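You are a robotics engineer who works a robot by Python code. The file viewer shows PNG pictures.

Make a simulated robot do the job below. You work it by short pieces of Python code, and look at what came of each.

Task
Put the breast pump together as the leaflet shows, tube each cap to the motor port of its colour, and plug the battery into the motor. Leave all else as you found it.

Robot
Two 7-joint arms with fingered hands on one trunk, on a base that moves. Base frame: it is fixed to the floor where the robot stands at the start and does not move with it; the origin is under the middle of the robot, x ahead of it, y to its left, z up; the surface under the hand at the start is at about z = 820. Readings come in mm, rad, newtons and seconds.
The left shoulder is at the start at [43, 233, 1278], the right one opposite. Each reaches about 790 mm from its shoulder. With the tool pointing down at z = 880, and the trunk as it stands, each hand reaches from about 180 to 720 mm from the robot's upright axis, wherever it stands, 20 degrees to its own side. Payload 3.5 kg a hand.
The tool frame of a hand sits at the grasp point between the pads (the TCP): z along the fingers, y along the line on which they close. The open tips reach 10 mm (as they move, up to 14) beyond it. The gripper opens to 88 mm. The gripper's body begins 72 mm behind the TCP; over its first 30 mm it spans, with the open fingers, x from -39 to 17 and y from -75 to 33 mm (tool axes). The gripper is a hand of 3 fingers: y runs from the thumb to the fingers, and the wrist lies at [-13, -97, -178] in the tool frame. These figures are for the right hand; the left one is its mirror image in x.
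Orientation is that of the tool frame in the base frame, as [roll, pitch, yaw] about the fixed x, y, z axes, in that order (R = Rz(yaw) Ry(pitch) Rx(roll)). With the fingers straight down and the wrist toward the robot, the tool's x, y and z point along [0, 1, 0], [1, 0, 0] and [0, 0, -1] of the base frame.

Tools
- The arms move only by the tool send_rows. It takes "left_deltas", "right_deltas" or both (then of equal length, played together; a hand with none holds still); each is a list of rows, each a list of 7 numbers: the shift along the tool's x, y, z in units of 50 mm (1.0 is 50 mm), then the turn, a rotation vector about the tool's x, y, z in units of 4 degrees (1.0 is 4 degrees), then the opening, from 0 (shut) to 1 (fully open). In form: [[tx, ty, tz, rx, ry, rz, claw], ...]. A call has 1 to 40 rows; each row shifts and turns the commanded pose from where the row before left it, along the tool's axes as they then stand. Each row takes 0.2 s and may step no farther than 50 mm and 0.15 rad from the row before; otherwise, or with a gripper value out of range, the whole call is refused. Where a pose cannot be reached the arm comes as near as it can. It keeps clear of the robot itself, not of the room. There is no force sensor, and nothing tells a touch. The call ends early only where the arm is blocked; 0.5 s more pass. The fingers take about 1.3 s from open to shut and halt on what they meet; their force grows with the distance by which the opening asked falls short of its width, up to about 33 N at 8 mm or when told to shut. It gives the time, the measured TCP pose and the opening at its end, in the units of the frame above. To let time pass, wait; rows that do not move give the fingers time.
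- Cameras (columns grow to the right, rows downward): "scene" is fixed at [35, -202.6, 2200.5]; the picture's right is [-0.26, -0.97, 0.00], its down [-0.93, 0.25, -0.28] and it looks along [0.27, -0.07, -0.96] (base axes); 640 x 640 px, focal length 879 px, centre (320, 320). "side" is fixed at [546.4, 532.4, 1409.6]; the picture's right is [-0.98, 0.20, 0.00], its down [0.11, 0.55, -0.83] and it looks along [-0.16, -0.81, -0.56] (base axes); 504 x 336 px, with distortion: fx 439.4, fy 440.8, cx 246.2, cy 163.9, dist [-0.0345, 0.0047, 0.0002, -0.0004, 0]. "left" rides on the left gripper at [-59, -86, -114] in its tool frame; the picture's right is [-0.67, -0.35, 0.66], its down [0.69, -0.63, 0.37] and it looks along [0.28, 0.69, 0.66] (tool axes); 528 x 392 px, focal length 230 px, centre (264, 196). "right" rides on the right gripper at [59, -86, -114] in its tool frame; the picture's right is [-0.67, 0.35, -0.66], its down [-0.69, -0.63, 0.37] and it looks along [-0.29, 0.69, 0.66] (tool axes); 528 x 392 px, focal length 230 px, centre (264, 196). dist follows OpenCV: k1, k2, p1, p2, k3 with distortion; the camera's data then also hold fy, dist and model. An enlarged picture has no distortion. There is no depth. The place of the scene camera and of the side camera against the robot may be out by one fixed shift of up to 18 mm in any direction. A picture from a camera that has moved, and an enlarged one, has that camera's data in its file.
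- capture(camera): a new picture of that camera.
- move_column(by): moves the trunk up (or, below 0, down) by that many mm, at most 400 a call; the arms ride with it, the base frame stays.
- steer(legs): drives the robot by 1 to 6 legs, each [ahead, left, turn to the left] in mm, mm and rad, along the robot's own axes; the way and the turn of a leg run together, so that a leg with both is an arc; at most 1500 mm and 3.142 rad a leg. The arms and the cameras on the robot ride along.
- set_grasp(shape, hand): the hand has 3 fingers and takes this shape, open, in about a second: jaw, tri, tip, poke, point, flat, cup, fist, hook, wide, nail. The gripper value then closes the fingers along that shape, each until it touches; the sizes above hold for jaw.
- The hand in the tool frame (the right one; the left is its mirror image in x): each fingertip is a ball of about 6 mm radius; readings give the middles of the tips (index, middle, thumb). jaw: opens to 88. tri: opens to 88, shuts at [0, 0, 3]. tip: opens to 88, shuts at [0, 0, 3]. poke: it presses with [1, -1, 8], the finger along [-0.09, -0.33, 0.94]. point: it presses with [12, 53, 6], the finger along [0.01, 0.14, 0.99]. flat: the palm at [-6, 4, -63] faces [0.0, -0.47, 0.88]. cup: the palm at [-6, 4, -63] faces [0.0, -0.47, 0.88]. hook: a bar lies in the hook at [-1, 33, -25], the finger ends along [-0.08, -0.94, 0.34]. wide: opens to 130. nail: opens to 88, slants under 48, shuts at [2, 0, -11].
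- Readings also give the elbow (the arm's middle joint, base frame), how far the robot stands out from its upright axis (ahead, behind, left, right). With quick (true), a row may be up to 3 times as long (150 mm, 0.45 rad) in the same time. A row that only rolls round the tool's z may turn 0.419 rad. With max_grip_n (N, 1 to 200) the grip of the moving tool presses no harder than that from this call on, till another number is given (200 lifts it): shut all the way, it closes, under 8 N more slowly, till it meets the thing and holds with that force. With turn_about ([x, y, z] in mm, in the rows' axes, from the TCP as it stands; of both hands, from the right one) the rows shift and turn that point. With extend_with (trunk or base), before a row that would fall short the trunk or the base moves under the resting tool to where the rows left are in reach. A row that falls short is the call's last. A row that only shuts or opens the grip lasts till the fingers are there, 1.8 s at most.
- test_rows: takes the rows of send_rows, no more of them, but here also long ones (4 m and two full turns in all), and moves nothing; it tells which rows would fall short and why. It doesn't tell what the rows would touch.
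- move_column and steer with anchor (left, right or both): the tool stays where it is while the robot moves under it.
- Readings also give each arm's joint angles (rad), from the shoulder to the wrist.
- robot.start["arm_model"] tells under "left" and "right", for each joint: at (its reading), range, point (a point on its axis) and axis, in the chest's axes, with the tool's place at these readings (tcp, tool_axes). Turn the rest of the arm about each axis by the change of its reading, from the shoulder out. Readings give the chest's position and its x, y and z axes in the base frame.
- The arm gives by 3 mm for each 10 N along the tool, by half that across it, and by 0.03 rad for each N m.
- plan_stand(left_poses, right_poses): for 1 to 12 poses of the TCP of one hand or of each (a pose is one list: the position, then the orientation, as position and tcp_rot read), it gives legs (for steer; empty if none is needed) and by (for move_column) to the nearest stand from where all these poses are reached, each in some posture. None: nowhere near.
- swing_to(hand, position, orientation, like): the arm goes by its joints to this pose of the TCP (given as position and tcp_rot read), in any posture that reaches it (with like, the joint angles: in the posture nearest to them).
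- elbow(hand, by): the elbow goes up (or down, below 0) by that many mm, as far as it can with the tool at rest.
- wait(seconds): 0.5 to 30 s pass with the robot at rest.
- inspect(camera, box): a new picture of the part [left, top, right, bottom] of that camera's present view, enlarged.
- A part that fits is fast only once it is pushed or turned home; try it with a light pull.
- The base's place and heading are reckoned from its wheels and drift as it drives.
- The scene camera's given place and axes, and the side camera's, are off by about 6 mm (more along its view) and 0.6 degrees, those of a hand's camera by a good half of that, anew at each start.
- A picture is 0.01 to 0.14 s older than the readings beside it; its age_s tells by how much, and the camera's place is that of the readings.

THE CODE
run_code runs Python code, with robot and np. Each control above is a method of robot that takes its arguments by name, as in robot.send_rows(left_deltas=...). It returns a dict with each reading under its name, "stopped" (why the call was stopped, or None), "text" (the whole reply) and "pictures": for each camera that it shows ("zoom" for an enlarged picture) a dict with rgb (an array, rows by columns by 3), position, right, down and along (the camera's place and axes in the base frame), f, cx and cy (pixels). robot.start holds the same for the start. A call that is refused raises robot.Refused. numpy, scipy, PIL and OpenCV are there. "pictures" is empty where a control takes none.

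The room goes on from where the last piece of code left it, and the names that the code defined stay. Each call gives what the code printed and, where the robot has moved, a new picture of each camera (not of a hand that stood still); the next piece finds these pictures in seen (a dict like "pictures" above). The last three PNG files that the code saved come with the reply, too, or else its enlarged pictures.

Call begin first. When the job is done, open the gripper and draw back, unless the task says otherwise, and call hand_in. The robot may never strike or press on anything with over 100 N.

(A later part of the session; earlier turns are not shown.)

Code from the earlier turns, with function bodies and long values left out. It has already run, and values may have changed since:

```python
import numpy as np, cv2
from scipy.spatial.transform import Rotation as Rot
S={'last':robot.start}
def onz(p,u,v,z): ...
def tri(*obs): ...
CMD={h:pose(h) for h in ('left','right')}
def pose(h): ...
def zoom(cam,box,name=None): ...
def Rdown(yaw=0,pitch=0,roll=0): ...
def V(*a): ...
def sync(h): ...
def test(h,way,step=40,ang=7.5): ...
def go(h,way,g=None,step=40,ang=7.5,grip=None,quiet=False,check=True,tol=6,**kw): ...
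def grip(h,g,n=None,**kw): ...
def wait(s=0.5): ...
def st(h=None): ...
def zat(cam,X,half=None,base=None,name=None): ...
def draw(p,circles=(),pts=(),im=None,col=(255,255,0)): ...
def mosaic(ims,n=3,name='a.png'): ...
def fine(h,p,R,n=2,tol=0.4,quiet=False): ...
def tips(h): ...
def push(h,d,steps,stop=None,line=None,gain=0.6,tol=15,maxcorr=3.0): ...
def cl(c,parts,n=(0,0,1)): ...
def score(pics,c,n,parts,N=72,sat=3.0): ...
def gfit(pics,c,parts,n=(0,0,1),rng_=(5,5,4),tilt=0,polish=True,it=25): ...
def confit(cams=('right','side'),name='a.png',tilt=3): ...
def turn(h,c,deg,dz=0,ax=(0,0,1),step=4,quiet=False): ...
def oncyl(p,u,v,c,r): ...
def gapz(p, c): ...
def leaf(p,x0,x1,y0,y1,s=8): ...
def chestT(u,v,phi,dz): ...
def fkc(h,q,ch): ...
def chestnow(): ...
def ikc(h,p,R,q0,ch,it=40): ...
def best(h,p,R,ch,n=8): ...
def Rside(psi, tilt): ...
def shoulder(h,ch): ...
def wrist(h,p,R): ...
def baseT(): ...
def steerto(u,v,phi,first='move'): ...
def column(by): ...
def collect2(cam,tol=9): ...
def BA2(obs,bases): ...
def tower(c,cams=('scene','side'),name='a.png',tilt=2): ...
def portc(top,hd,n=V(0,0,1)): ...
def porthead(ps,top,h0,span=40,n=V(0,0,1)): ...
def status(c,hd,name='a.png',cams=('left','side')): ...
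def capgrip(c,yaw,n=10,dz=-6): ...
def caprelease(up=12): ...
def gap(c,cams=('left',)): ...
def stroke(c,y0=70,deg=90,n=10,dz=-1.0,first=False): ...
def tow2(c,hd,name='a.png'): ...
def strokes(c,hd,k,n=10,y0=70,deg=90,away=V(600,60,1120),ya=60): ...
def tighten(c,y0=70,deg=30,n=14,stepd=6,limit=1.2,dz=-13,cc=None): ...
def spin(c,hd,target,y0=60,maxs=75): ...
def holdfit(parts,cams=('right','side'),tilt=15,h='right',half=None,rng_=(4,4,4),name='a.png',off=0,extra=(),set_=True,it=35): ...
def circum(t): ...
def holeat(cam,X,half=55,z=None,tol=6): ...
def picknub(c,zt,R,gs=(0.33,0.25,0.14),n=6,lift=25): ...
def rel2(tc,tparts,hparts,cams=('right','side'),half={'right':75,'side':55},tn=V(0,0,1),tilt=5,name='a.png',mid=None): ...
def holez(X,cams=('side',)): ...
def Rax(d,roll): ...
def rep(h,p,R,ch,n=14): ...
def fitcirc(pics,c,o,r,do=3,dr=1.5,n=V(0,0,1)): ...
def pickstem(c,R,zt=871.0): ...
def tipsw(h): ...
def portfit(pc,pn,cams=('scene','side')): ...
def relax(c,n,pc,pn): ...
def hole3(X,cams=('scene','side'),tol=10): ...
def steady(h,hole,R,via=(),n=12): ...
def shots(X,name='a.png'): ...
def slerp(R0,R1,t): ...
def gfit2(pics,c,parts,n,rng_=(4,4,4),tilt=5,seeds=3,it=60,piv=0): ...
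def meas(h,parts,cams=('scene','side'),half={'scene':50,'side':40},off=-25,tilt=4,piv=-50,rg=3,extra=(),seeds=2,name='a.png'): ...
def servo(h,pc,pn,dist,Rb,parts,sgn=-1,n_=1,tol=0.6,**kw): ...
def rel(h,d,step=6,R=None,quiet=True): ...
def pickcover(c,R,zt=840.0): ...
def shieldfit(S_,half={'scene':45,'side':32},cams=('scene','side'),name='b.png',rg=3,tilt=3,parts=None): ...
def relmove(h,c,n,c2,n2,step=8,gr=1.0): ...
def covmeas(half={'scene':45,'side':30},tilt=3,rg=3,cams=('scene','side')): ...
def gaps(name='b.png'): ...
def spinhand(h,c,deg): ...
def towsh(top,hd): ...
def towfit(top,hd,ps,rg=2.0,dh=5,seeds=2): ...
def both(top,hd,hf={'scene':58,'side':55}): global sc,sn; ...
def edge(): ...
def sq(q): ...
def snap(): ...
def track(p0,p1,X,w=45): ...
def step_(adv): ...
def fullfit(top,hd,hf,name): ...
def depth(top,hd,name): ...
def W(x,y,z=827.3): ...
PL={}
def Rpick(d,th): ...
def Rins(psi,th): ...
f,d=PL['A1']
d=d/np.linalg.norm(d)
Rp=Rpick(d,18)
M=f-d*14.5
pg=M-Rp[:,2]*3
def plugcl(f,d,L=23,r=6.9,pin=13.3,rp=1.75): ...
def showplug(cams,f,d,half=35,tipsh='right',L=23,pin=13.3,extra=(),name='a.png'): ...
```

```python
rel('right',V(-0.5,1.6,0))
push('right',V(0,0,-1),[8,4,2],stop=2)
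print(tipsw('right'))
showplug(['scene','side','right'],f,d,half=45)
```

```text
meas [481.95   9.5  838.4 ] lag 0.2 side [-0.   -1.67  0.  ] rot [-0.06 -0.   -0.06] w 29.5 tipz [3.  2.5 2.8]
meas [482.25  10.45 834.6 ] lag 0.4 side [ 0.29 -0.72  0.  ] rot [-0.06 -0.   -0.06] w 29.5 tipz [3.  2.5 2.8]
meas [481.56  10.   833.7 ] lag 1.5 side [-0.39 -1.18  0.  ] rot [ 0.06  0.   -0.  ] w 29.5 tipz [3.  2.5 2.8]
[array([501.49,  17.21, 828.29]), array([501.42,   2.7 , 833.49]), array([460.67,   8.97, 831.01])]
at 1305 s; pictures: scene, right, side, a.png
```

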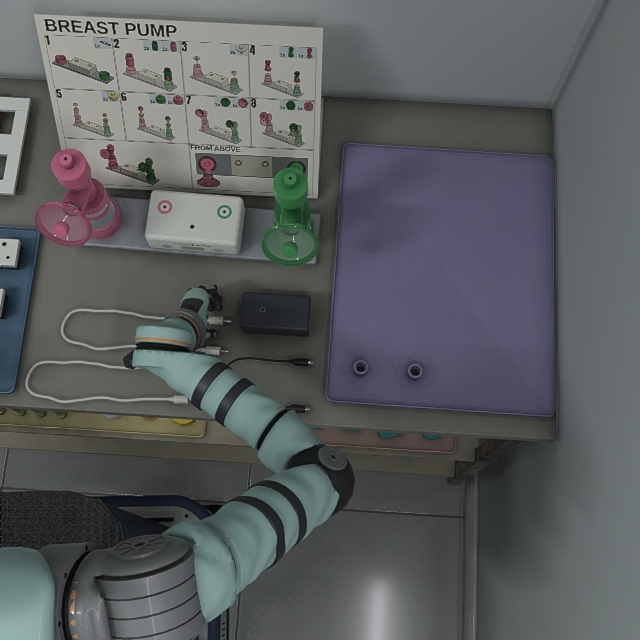

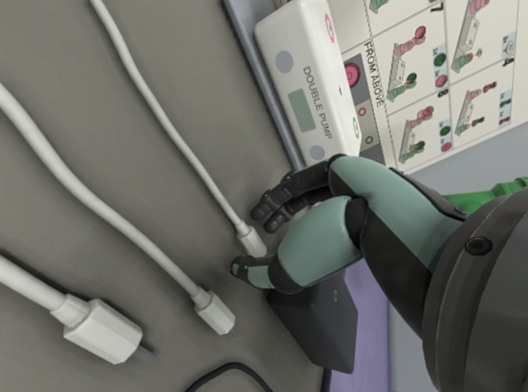

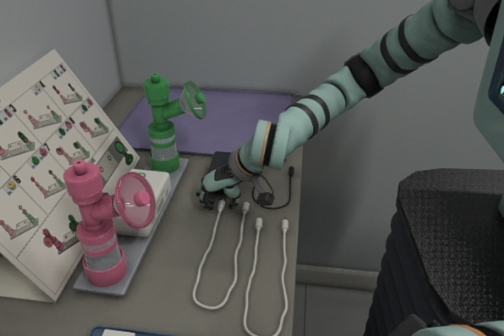

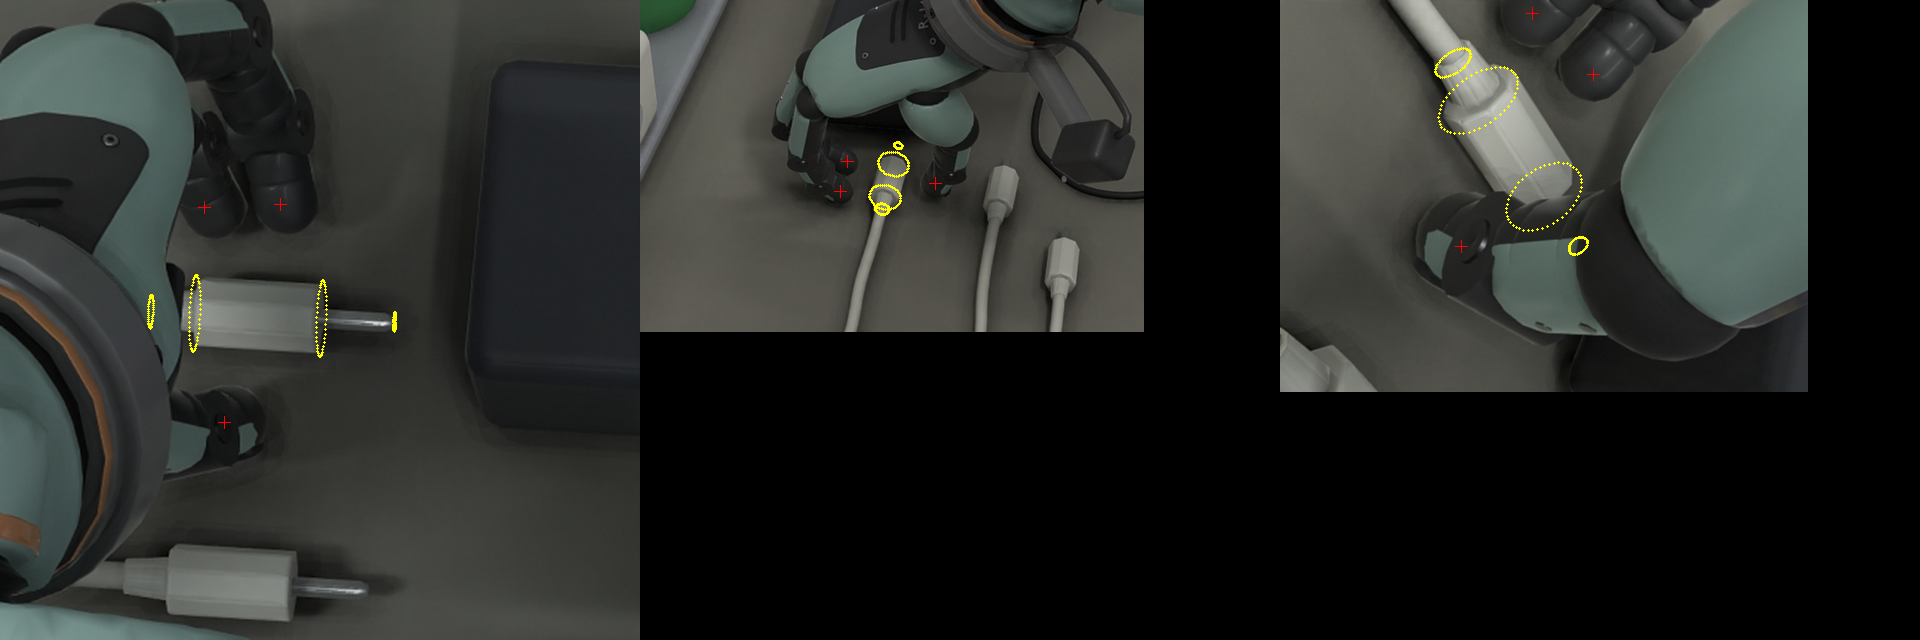

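```python
grip('right',0.21,6); wait(0.5); print(S['last']['right_width'],tips('right'),pose('right')[0])
grip('right',0.0,6); wait(0.5); print(S['last']['right_width'],tips('right'),pose('right')[0])
showplug(['scene','side','right'],f,d,half=45)
```

```text
right [481.47   9.96 833.6 ] err [-0.49 -1.21  1.4 ] rot [ 0.06  0.   -0.  ] w 18.2 elb [ 213. -177. 1047.]
17.3 [[  7.1  13.4   3. ]
 [ -7.4  14.7   4. ]
 [ -0.6 -16.    2.9]] [481.53  10.09 833.8 ]
right [481.74  10.7  832.4 ] err [-0.22 -0.48  0.2 ] rot [-0.12  0.05 -0.07] w 8.0 elb [ 212. -177. 1047.]
7.2 [[  6.8   9.7   2.8]
 [ -7.8   8.8   3. ]
 [  0.1 -10.8   3.3]] [481.87  10.63 832.5 ]
at 1308 s; pictures: scene, right, side, a.png
```

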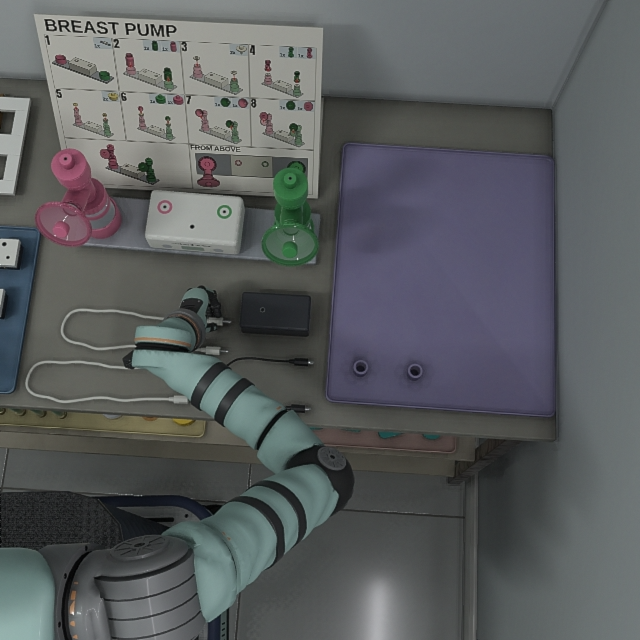

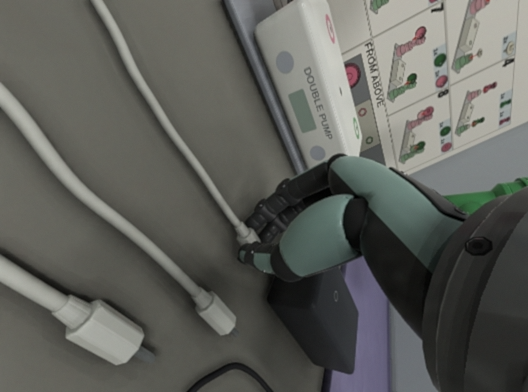

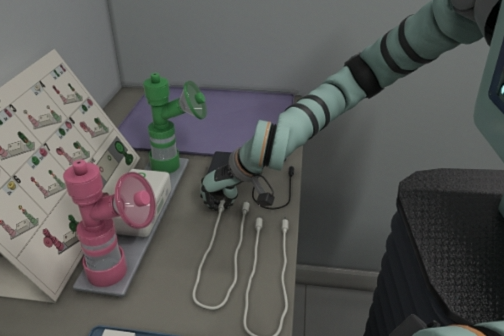

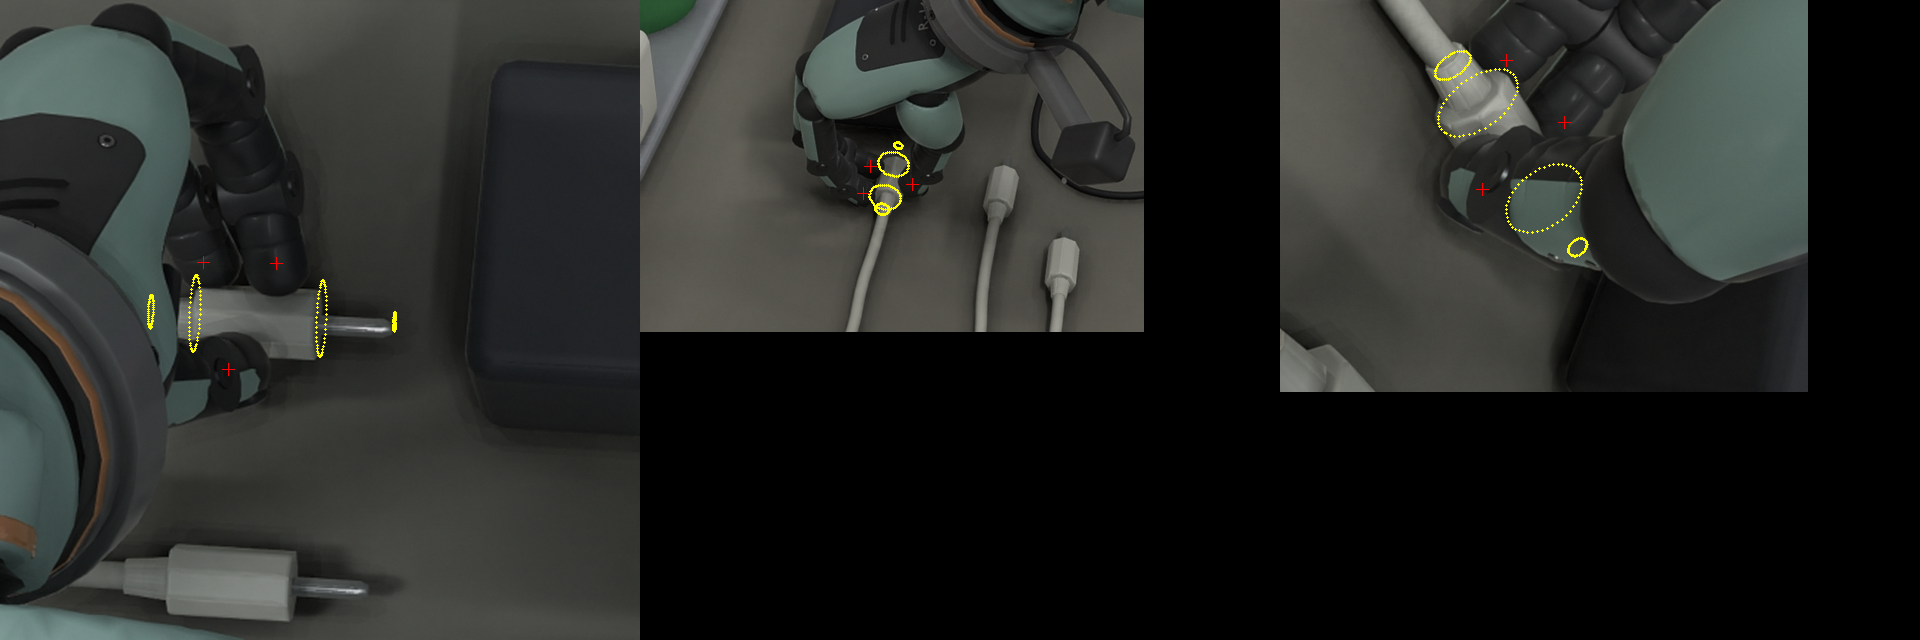

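```python
pA=pose('right')
rel('right',V(0,0,12),step=4); wait(0.5); print(S['last']['right_width'],tips('right'),pose('right')[0])
showplug(['scene','side','right'],f+V(-1,0.5,12),d,half=45)
```

```text
7.0 [[ 7.   9.8  3.9]
 [-7.8  8.8  3. ]
 [-0.1 -9.6  2.3]] [482.37   9.22 843.3 ]
at 1310 s; pictures: scene, right, side, a.png
```

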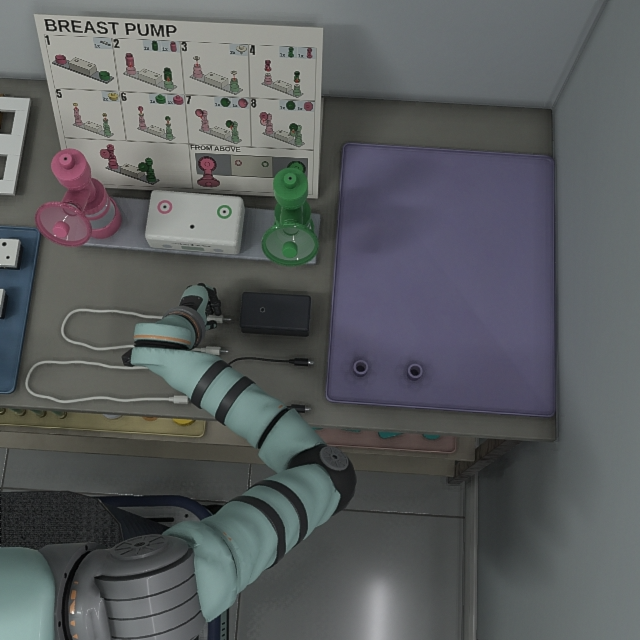

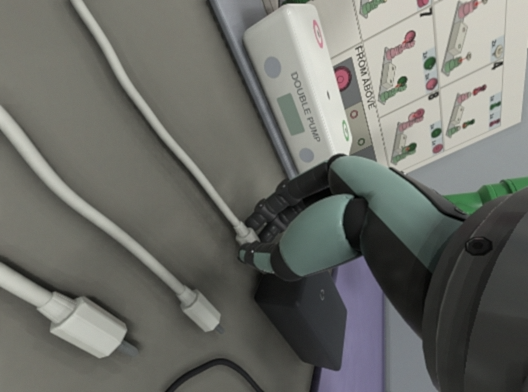

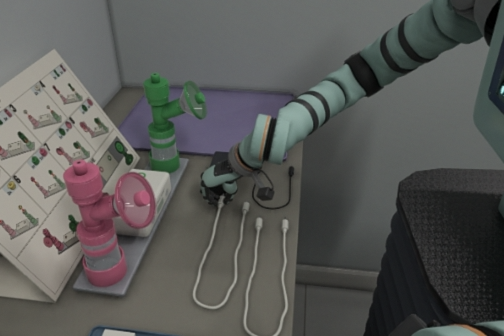

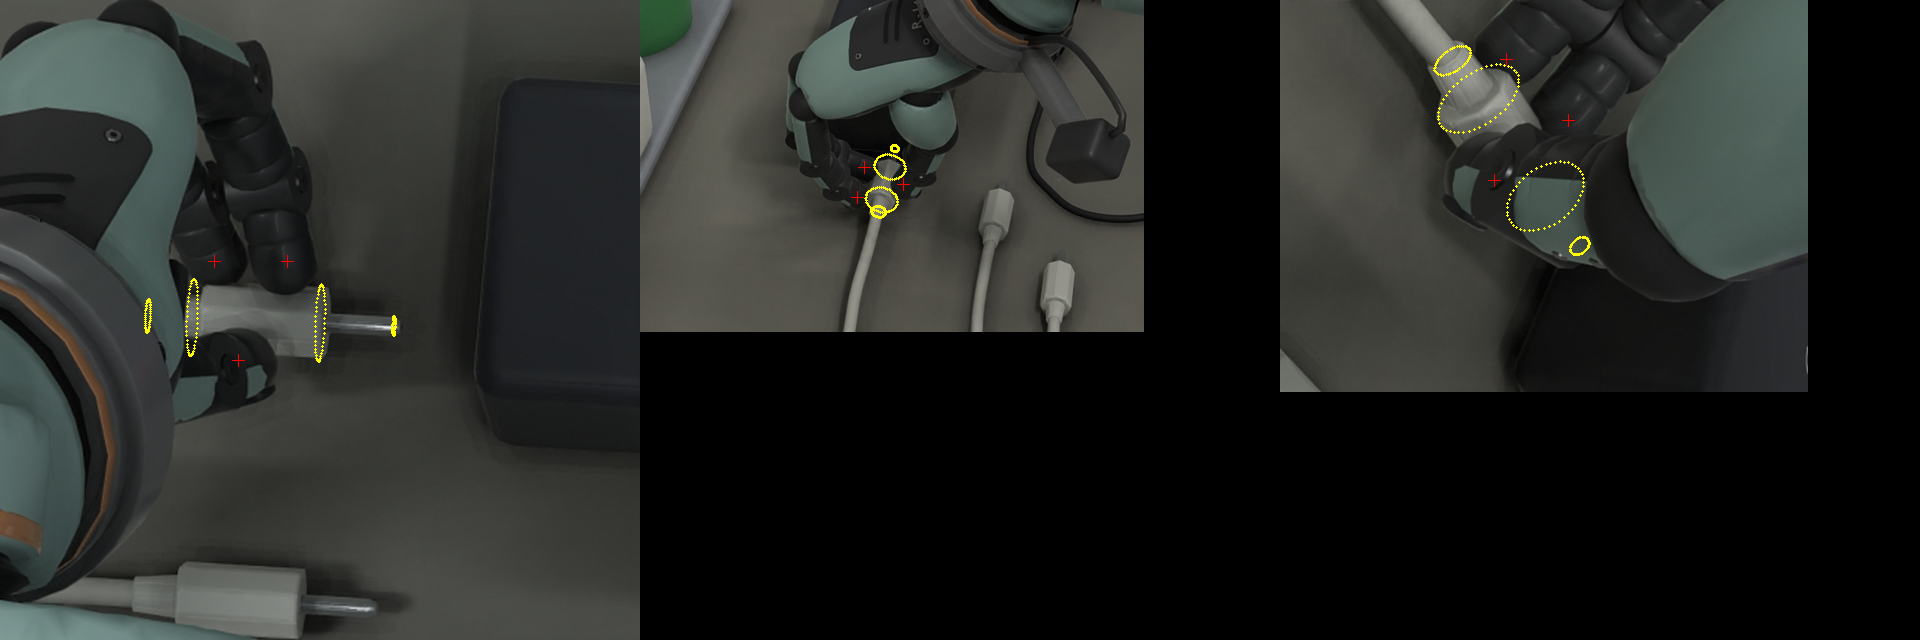

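```python
grip('right',0.0,12); wait(0.5); print(S['last']['right_width'],tips('right'))
Ri=Rins(40,18)
way=[(V(485,25,920),Rp),(V(520,60,955),slerp(Rp,Ri,0.5)),(V(560,80,955),Ri)]
print(test('right',way))
go('right',way,step=15,ang=5); wait(0.5); st('right'); print(tips('right'))
```

```text
right [482.43   9.35 843.3 ] err [ 0.47 -1.82 -0.9 ] rot [-0.17  0.05 -0.08] w 6.2 elb [ 213. -178. 1048.]
5.8 [[ 8.   9.8  2.2]
 [-8.3  7.8  3.6]
 [ 0.1 -8.4  1.4]]
every row is in reach
right [558.57  79.9  956.  ] err [-1.43 -0.1   1.  ] rot [-0.14  0.01  0.16] w 0.0 elb [110. -88. 965.]
right [558.94  80.35 954.7 ] x [0.24 0.2  0.95] y [ 0.64 -0.76  0.  ] z [ 0.73  0.61 -0.31] w 0.0 J [ 0.09  0.28 -0.33  1.84 -0.32 -0.76  2.39] el [106. -90. 968.]
[[ 8.3  2.3  3.1]
 [-8.1 -0.1  1.6]
 [ 0.8 -0.6  0.5]]
at 1318 s; pictures: scene, right, side
```

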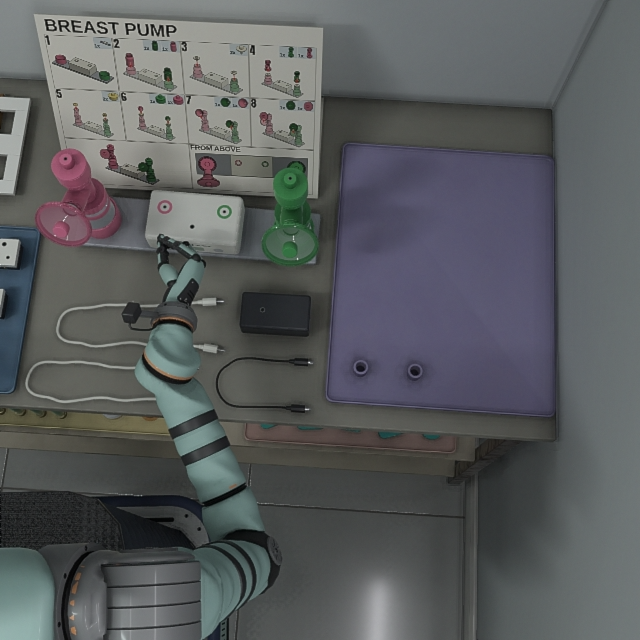

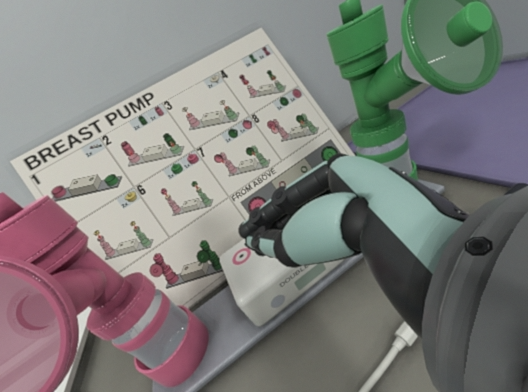

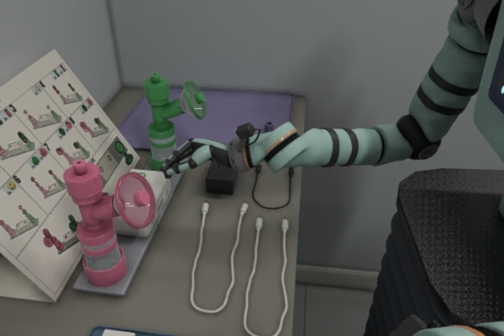

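```python
go('right',[(V(520,20,975),slerp(Ri,Rdown(0),0.5)),(V(470,-110,990),Rdown(0))],g=0.32); wait(0.5); st('right')
zs=zat('scene',V(505,20,827),half=36); zd=zat('side',V(505,20,827),half=30)
mosaic([draw(zs),draw(zd)],2,'a.png')
```

```text
right [ 469.59 -110.73  990.4 ] err [-0.41 -0.73  0.4 ] rot [ 0.06 -0.02 -0.03] w 27.3 elb [ 152. -304. 1231.]
right [ 469.87 -110.63  990.5 ] x [0. 1. 0.] y [ 1. -0.  0.] z [ 0.  0. -1.] w 27.3 J [ 0.36  1.5  -0.58  2.13  1.13 -1.13  1.33] el [ 156. -302. 1233.]
at 1322 s; pictures: scene, right, side, a.png
```

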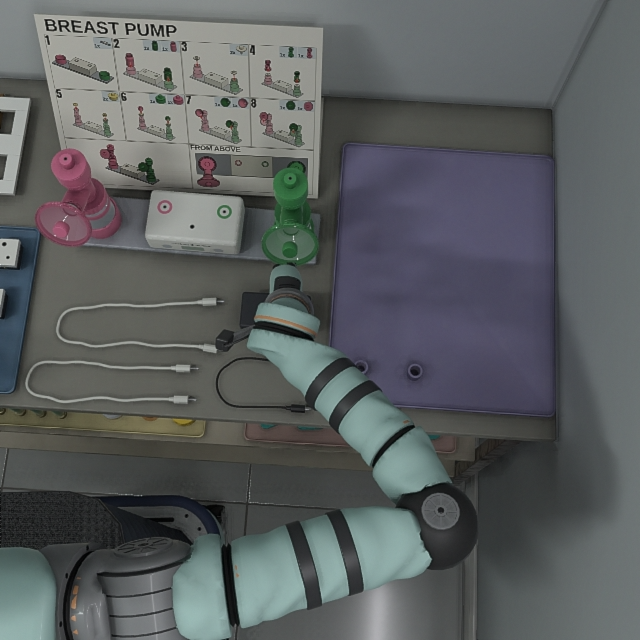

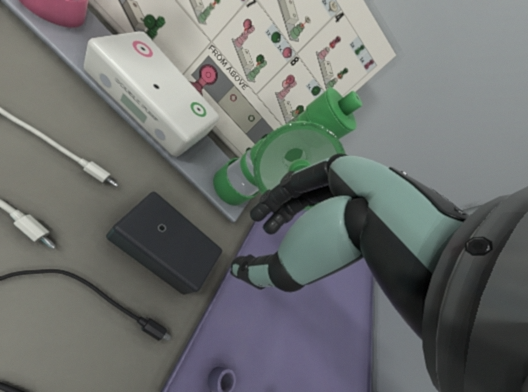

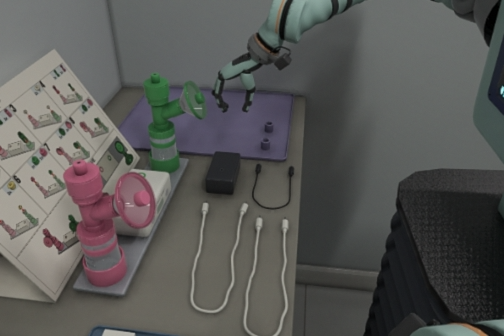

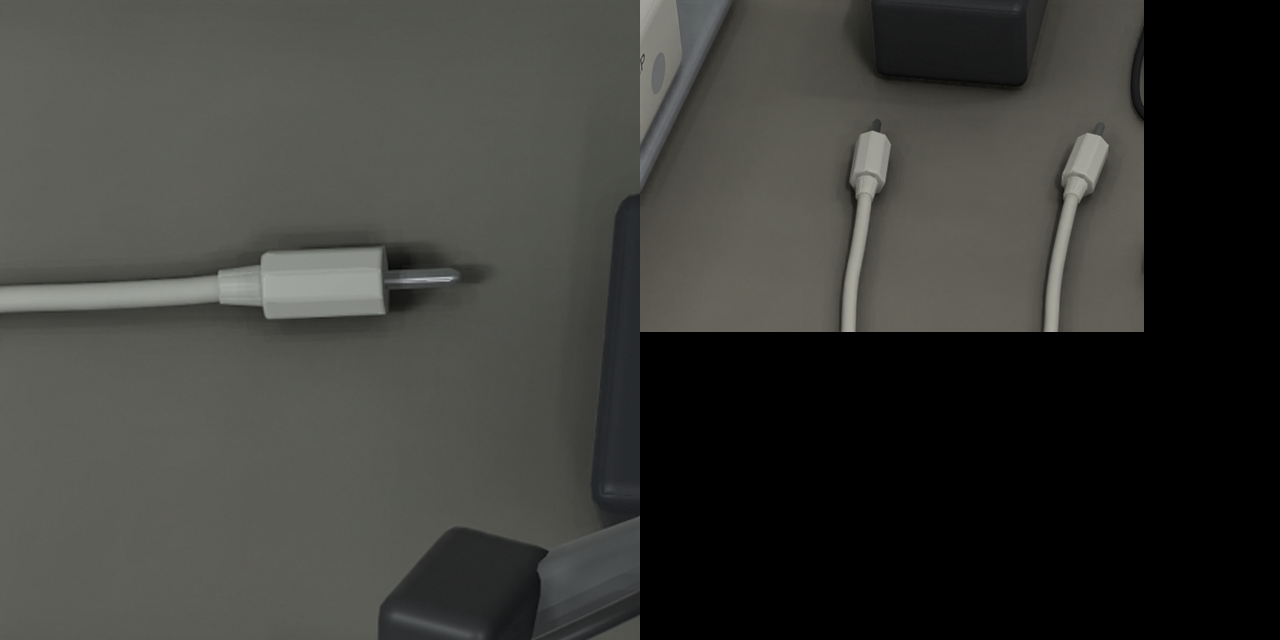

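```python
print(tri((zs,460,275),(zd,237,120)), tri((zs,219,287),(zd,224,195)))
a=onz(zs,460,275,827); b=onz(zs,219,287,827); print(a,b,np.linalg.norm(a-b))
d=(a-b)/np.linalg.norm(a-b); f=onz(zs,386,280,827); print(f,d)
def Rpick2(d,th,roll):
    R=Rpick(d,th); dd=V(d[0],d[1],0); dd/=np.linalg.norm(dd)
    return Rot.from_rotvec(dd*np.radians(roll)).as_matrix()@R
for roll in (-3,3):
    R=Rpick2(d,9,roll); print(roll,[ (R@t)[2].round(1) for t in np.array([[7.5,13,3],[-7.5,13,3],[0,-13,3]])])
```

```text
(array([516.03,  -5.13, 826.73]), array([0.12, 0.12])) (array([510.91,  38.37, 827.56]), array([0.25, 0.25]))
[516.08  -5.16 827.  ] [510.82  38.45 827.  ] 43.92998268391589
[514.21   8.21 827.  ] [ 0.12 -0.99  0.  ]
-3 [np.float64(-4.8), np.float64(-2.5), np.float64(-2.3)]
3 [np.float64(-3.5), np.float64(-1.1), np.float64(-3.6)]
at 1322 s; pictures: none, as the robot has not moved
```

```python
Rp=Rpick2(d,9,3)
M=f-d*15; M[2]=828
pg=M-Rp[:,2]*3
go('right',[(pg+V(0,-20,110),Rp),(pg+V(0,0,35),Rp)],g=0.3)
fine('right',pg+V(0,0,10),Rp)
push('right',V(0,0,-1),[6,2,1.5,1.5,1.5,1.5,1.5,1.5],stop=2.4)
print(tipsw('right'))
showplug(['scene','side','right'],f,d,half=45,L=22.5)
```

```text
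right [511.61  22.51 864.9 ] err [-0.6  -1.04 -1.06] rot [ 0.   -0.09  0.17] w 26.1 elb [ 232. -202. 1086.]
fine right [512.6   23.28 841.6 ] err [ 0.4  -0.26  0.64] rot [ 0.   -0.09  0.17] elb [ 229. -193. 1075.]
meas [511.47  24.68 836.3 ] lag 0.7 side [-1.14  1.4   0.  ] rot [ 0.11  0.01 -0.  ] w 26.1 tipz [3.  3.1 3.4]
meas [512.05  23.94 832.9 ] lag -0.7 side [-0.55  0.65  0.  ] rot [-0.12  0.04 -0.52] w 26.1 tipz [3.  3.1 3.4]
meas [512.98  24.91 832.  ] lag -0.1 side [0.38 1.62 0.  ] rot [-0.12  0.04 -0.52] w 26.1 tipz [3.  3.1 3.4]
meas [513.29  25.23 831.7 ] lag 1.1 side [0.69 1.94 0.  ] rot [-0.06  0.05 -0.52] w 26.7 tipz [3.  3.1 3.2]
meas [513.47  25.61 830.9 ] lag 1.8 side [0.87 2.33 0.  ] rot [-0.08  0.16 -0.49] w 29.6 tipz [3.  3.1 1.7]
meas [512.6   26.57 831.3 ] lag 3.7 side [-0.    3.29  0.  ] rot [-0.08  0.16 -0.49] w 27.6 tipz [3.  3.1 1.8]
[array([530.86,  34.76, 828.27]), array([532.59,  20.53, 830.46]), array([493.51,  22.8 , 828.74])]
at 1328 s; pictures: scene, right, side, a.png
```

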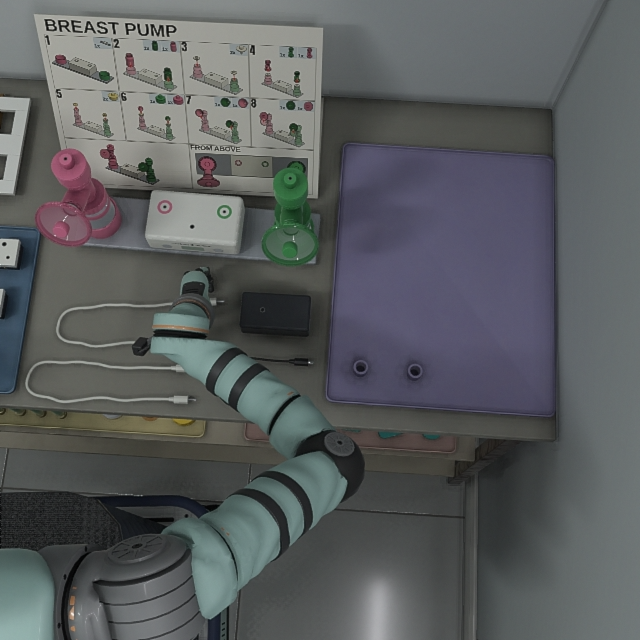

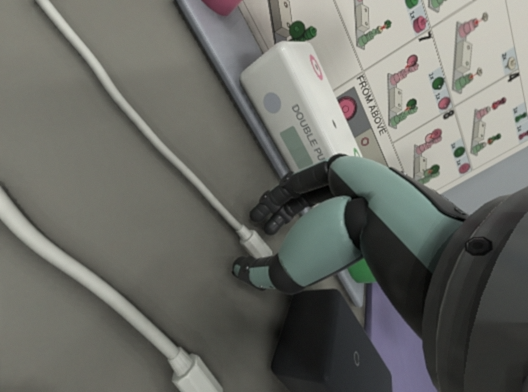

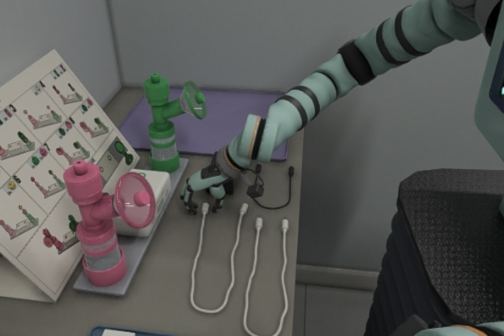

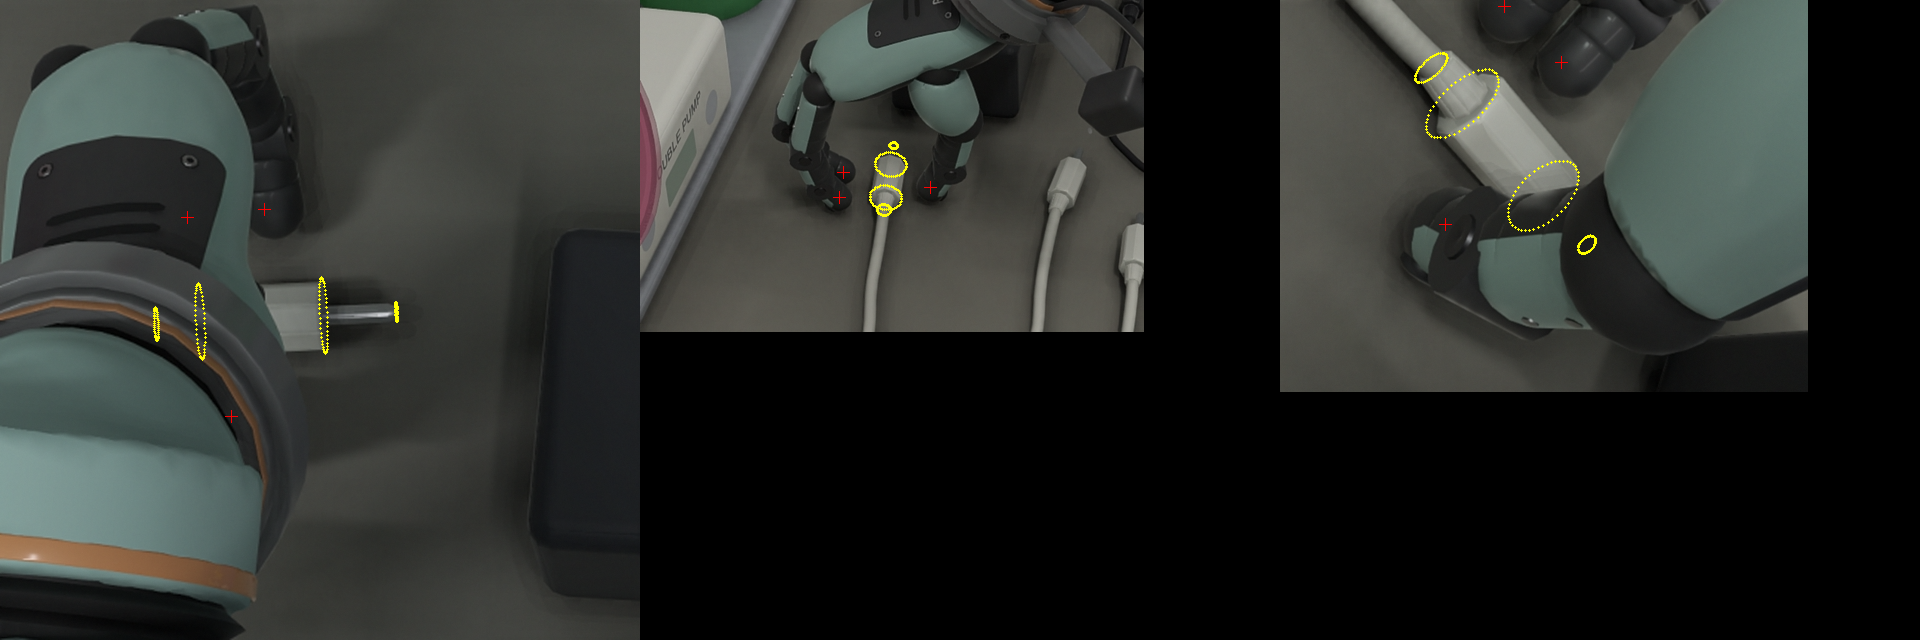

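```python
rel('right',V(0,0,5)); rel('right',V(0,-0.5,-1.8)); wait(0.5)
print(CMD['right'][0],pose('right')[0],tipsw('right'))
grip('right',0.2,6); wait(0.5); print(S['last']['right_width'],tips('right'),pose('right')[0])
showplug(['scene','side','right'],f,d,half=45,L=22.5)
```

```text
[512.6   22.78 830.8 ] [513.49  26.15 830.7 ] [array([531.76,  34.34, 827.67]), array([533.48,  20.11, 829.85]), array([494.75,  24.35, 826.85])]
right [511.83  25.45 829.9 ] err [-0.77  2.67 -0.9 ] rot [-0.07  0.11 -0.53] w 18.2 elb [ 227. -190. 1068.]
17.2 [[  7.3  14.2   4. ]
 [ -7.8  15.1   3.4]
 [  0.  -16.3   2.2]] [512.92  24.78 832.1 ]
at 1332 s; pictures: scene, right, side, a.png
```

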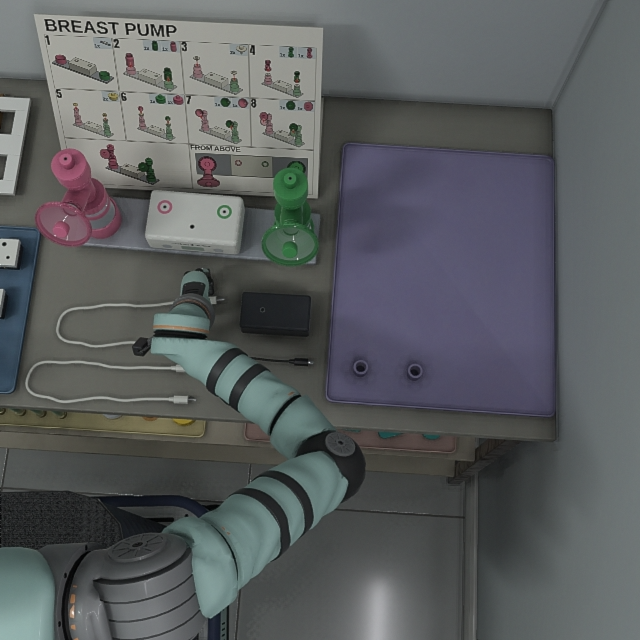

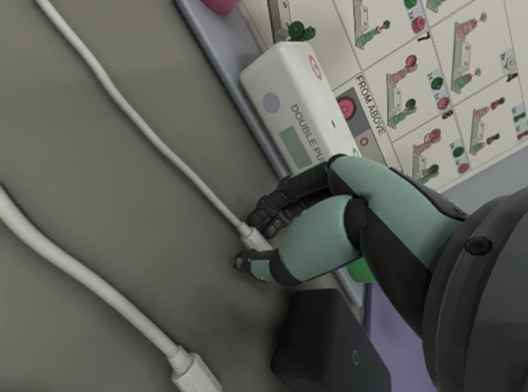

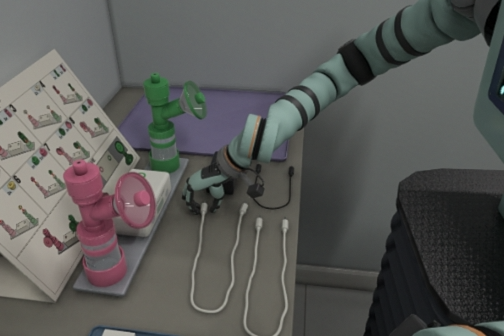

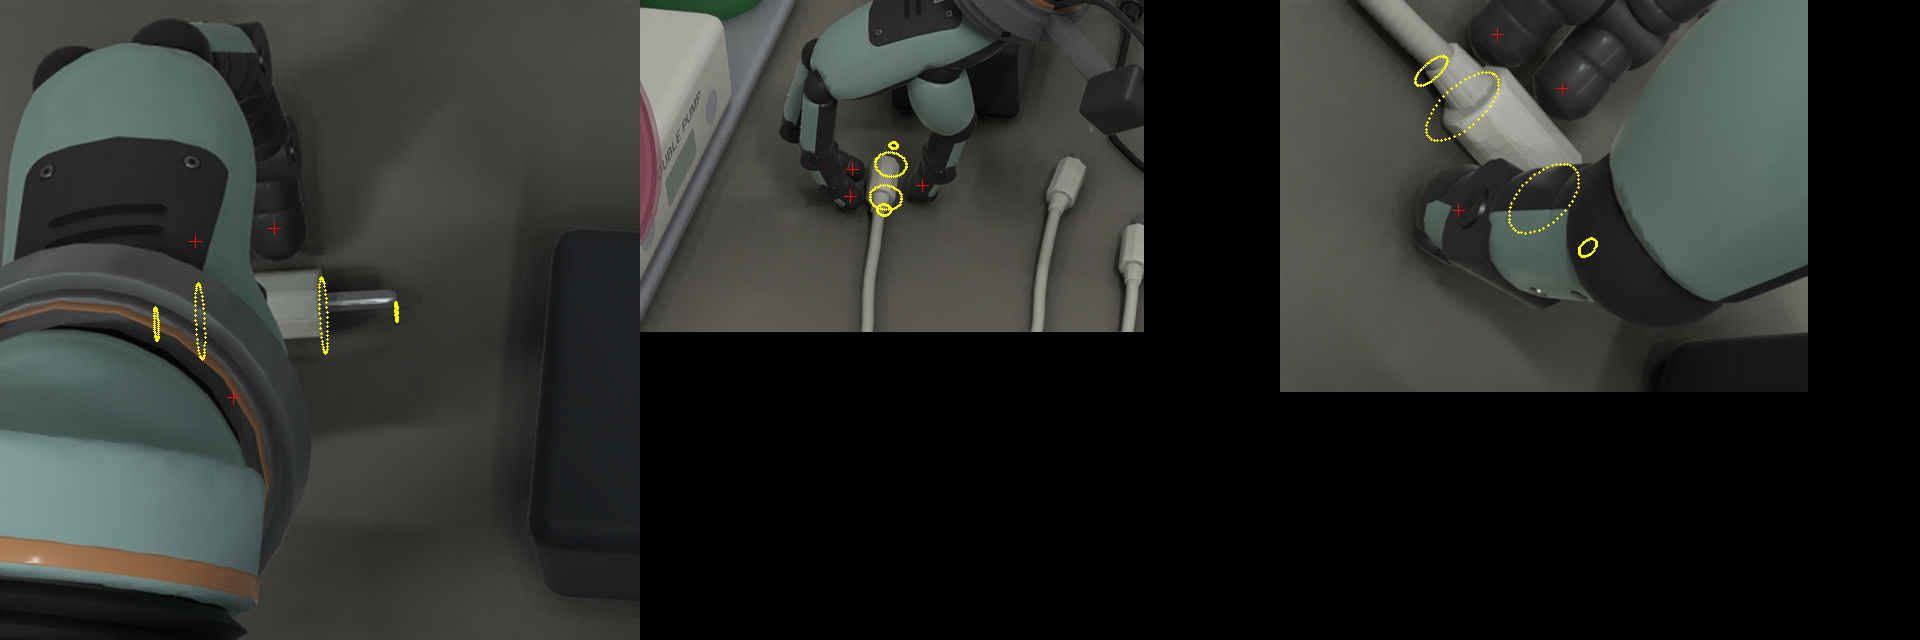

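```python
rel('right',V(0,0,3)); rel('right',d*2.2+V(1,0,0)); rel('right',V(0,0,-3.3)); wait(0.5)
print(CMD['right'][0],pose('right')[0],tipsw('right'))
grip('right',0.0,6); wait(0.5); print(S['last']['right_width'],tips('right'),pose('right')[0])
showplug(['scene','side','right'],f+V(2,0,0),d,half=45,L=22.5)
```

```text
[513.87  20.6  830.5 ] [514.43  22.34 831.2 ] [array([528.03,  30.52, 826.84]), array([530.45,  15.88, 829.86]), array([497.93,  20.06, 827.86])]
right [514.47  23.42 832.3 ] err [0.6  2.82 1.8 ] rot [-0.07  0.11 -0.53] w 3.4 elb [ 230. -192. 1071.]
5.5 [[  8.7   7.7   4. ]
 [ -6.3   9.2   3.2]
 [ -1.  -12.5   3.1]] [514.53  23.23 831.8 ]
at 1336 s; pictures: scene, right, side, a.png
```

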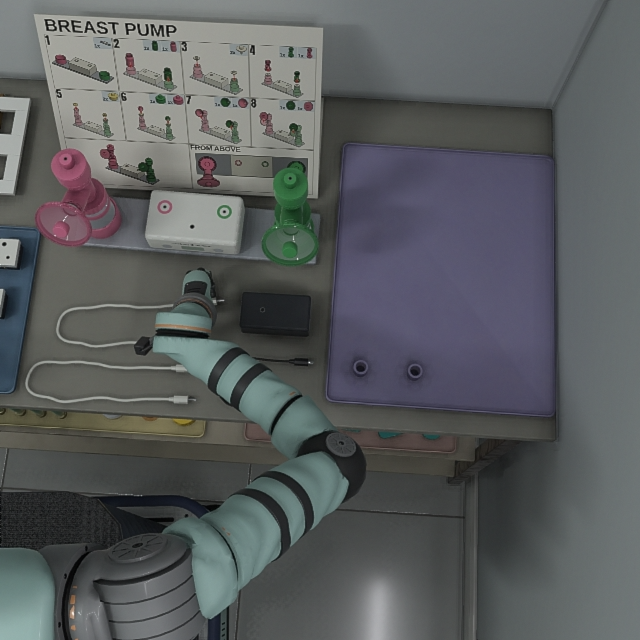

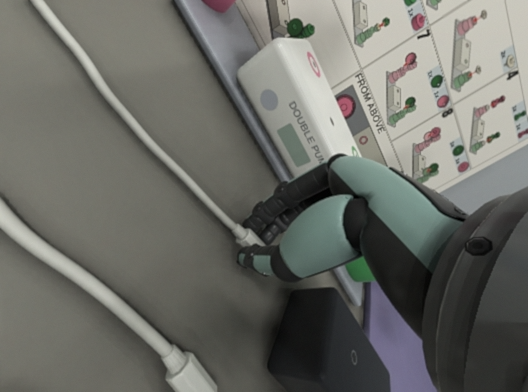

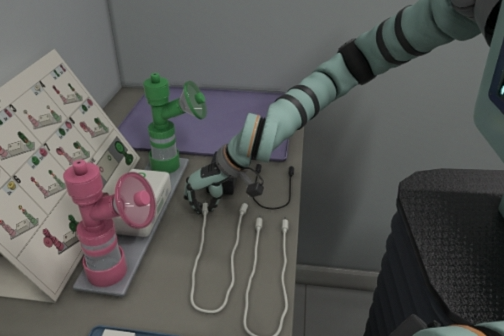

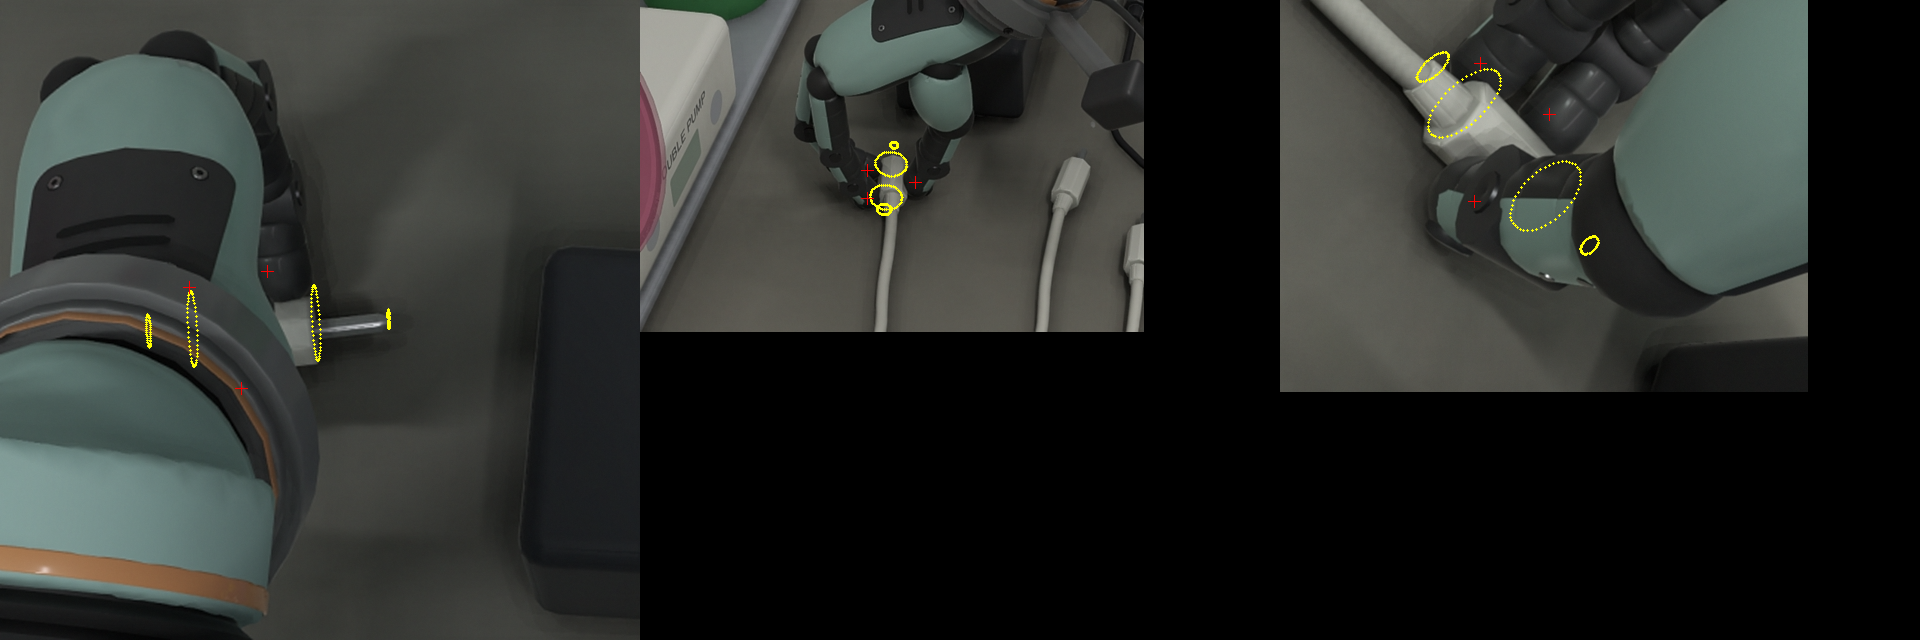

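```python
rel('right',V(0,0,8),step=4); ims=[]
for i in range(3):
    wait(2.0); print(S['last']['right_width'],tips('right').ravel(),pose('right')[0])
    ims.append(draw(zoom('right',[215,205,295,275])))
mosaic(ims,3,'b.png')
showplug(['scene','side','right'],f+V(1,0,8),d,half=30,L=22.5)
```

```text
7.2 [  8.7   7.7   4.   -8.4   8.7   3.    0.2 -11.5   2.7] [513.42  23.37 836.8 ]
7.2 [  6.3   7.6   5.   -8.4   8.7   3.    0.2 -11.5   2.7] [513.42  23.37 836.8 ]
6.3 [  6.3   7.6   5.   -6.5   9.2   2.8  -0.6 -11.9   3.1] [513.42  23.37 836.8 ]
at 1343 s; pictures: scene, right, side, b.png, a.png
```

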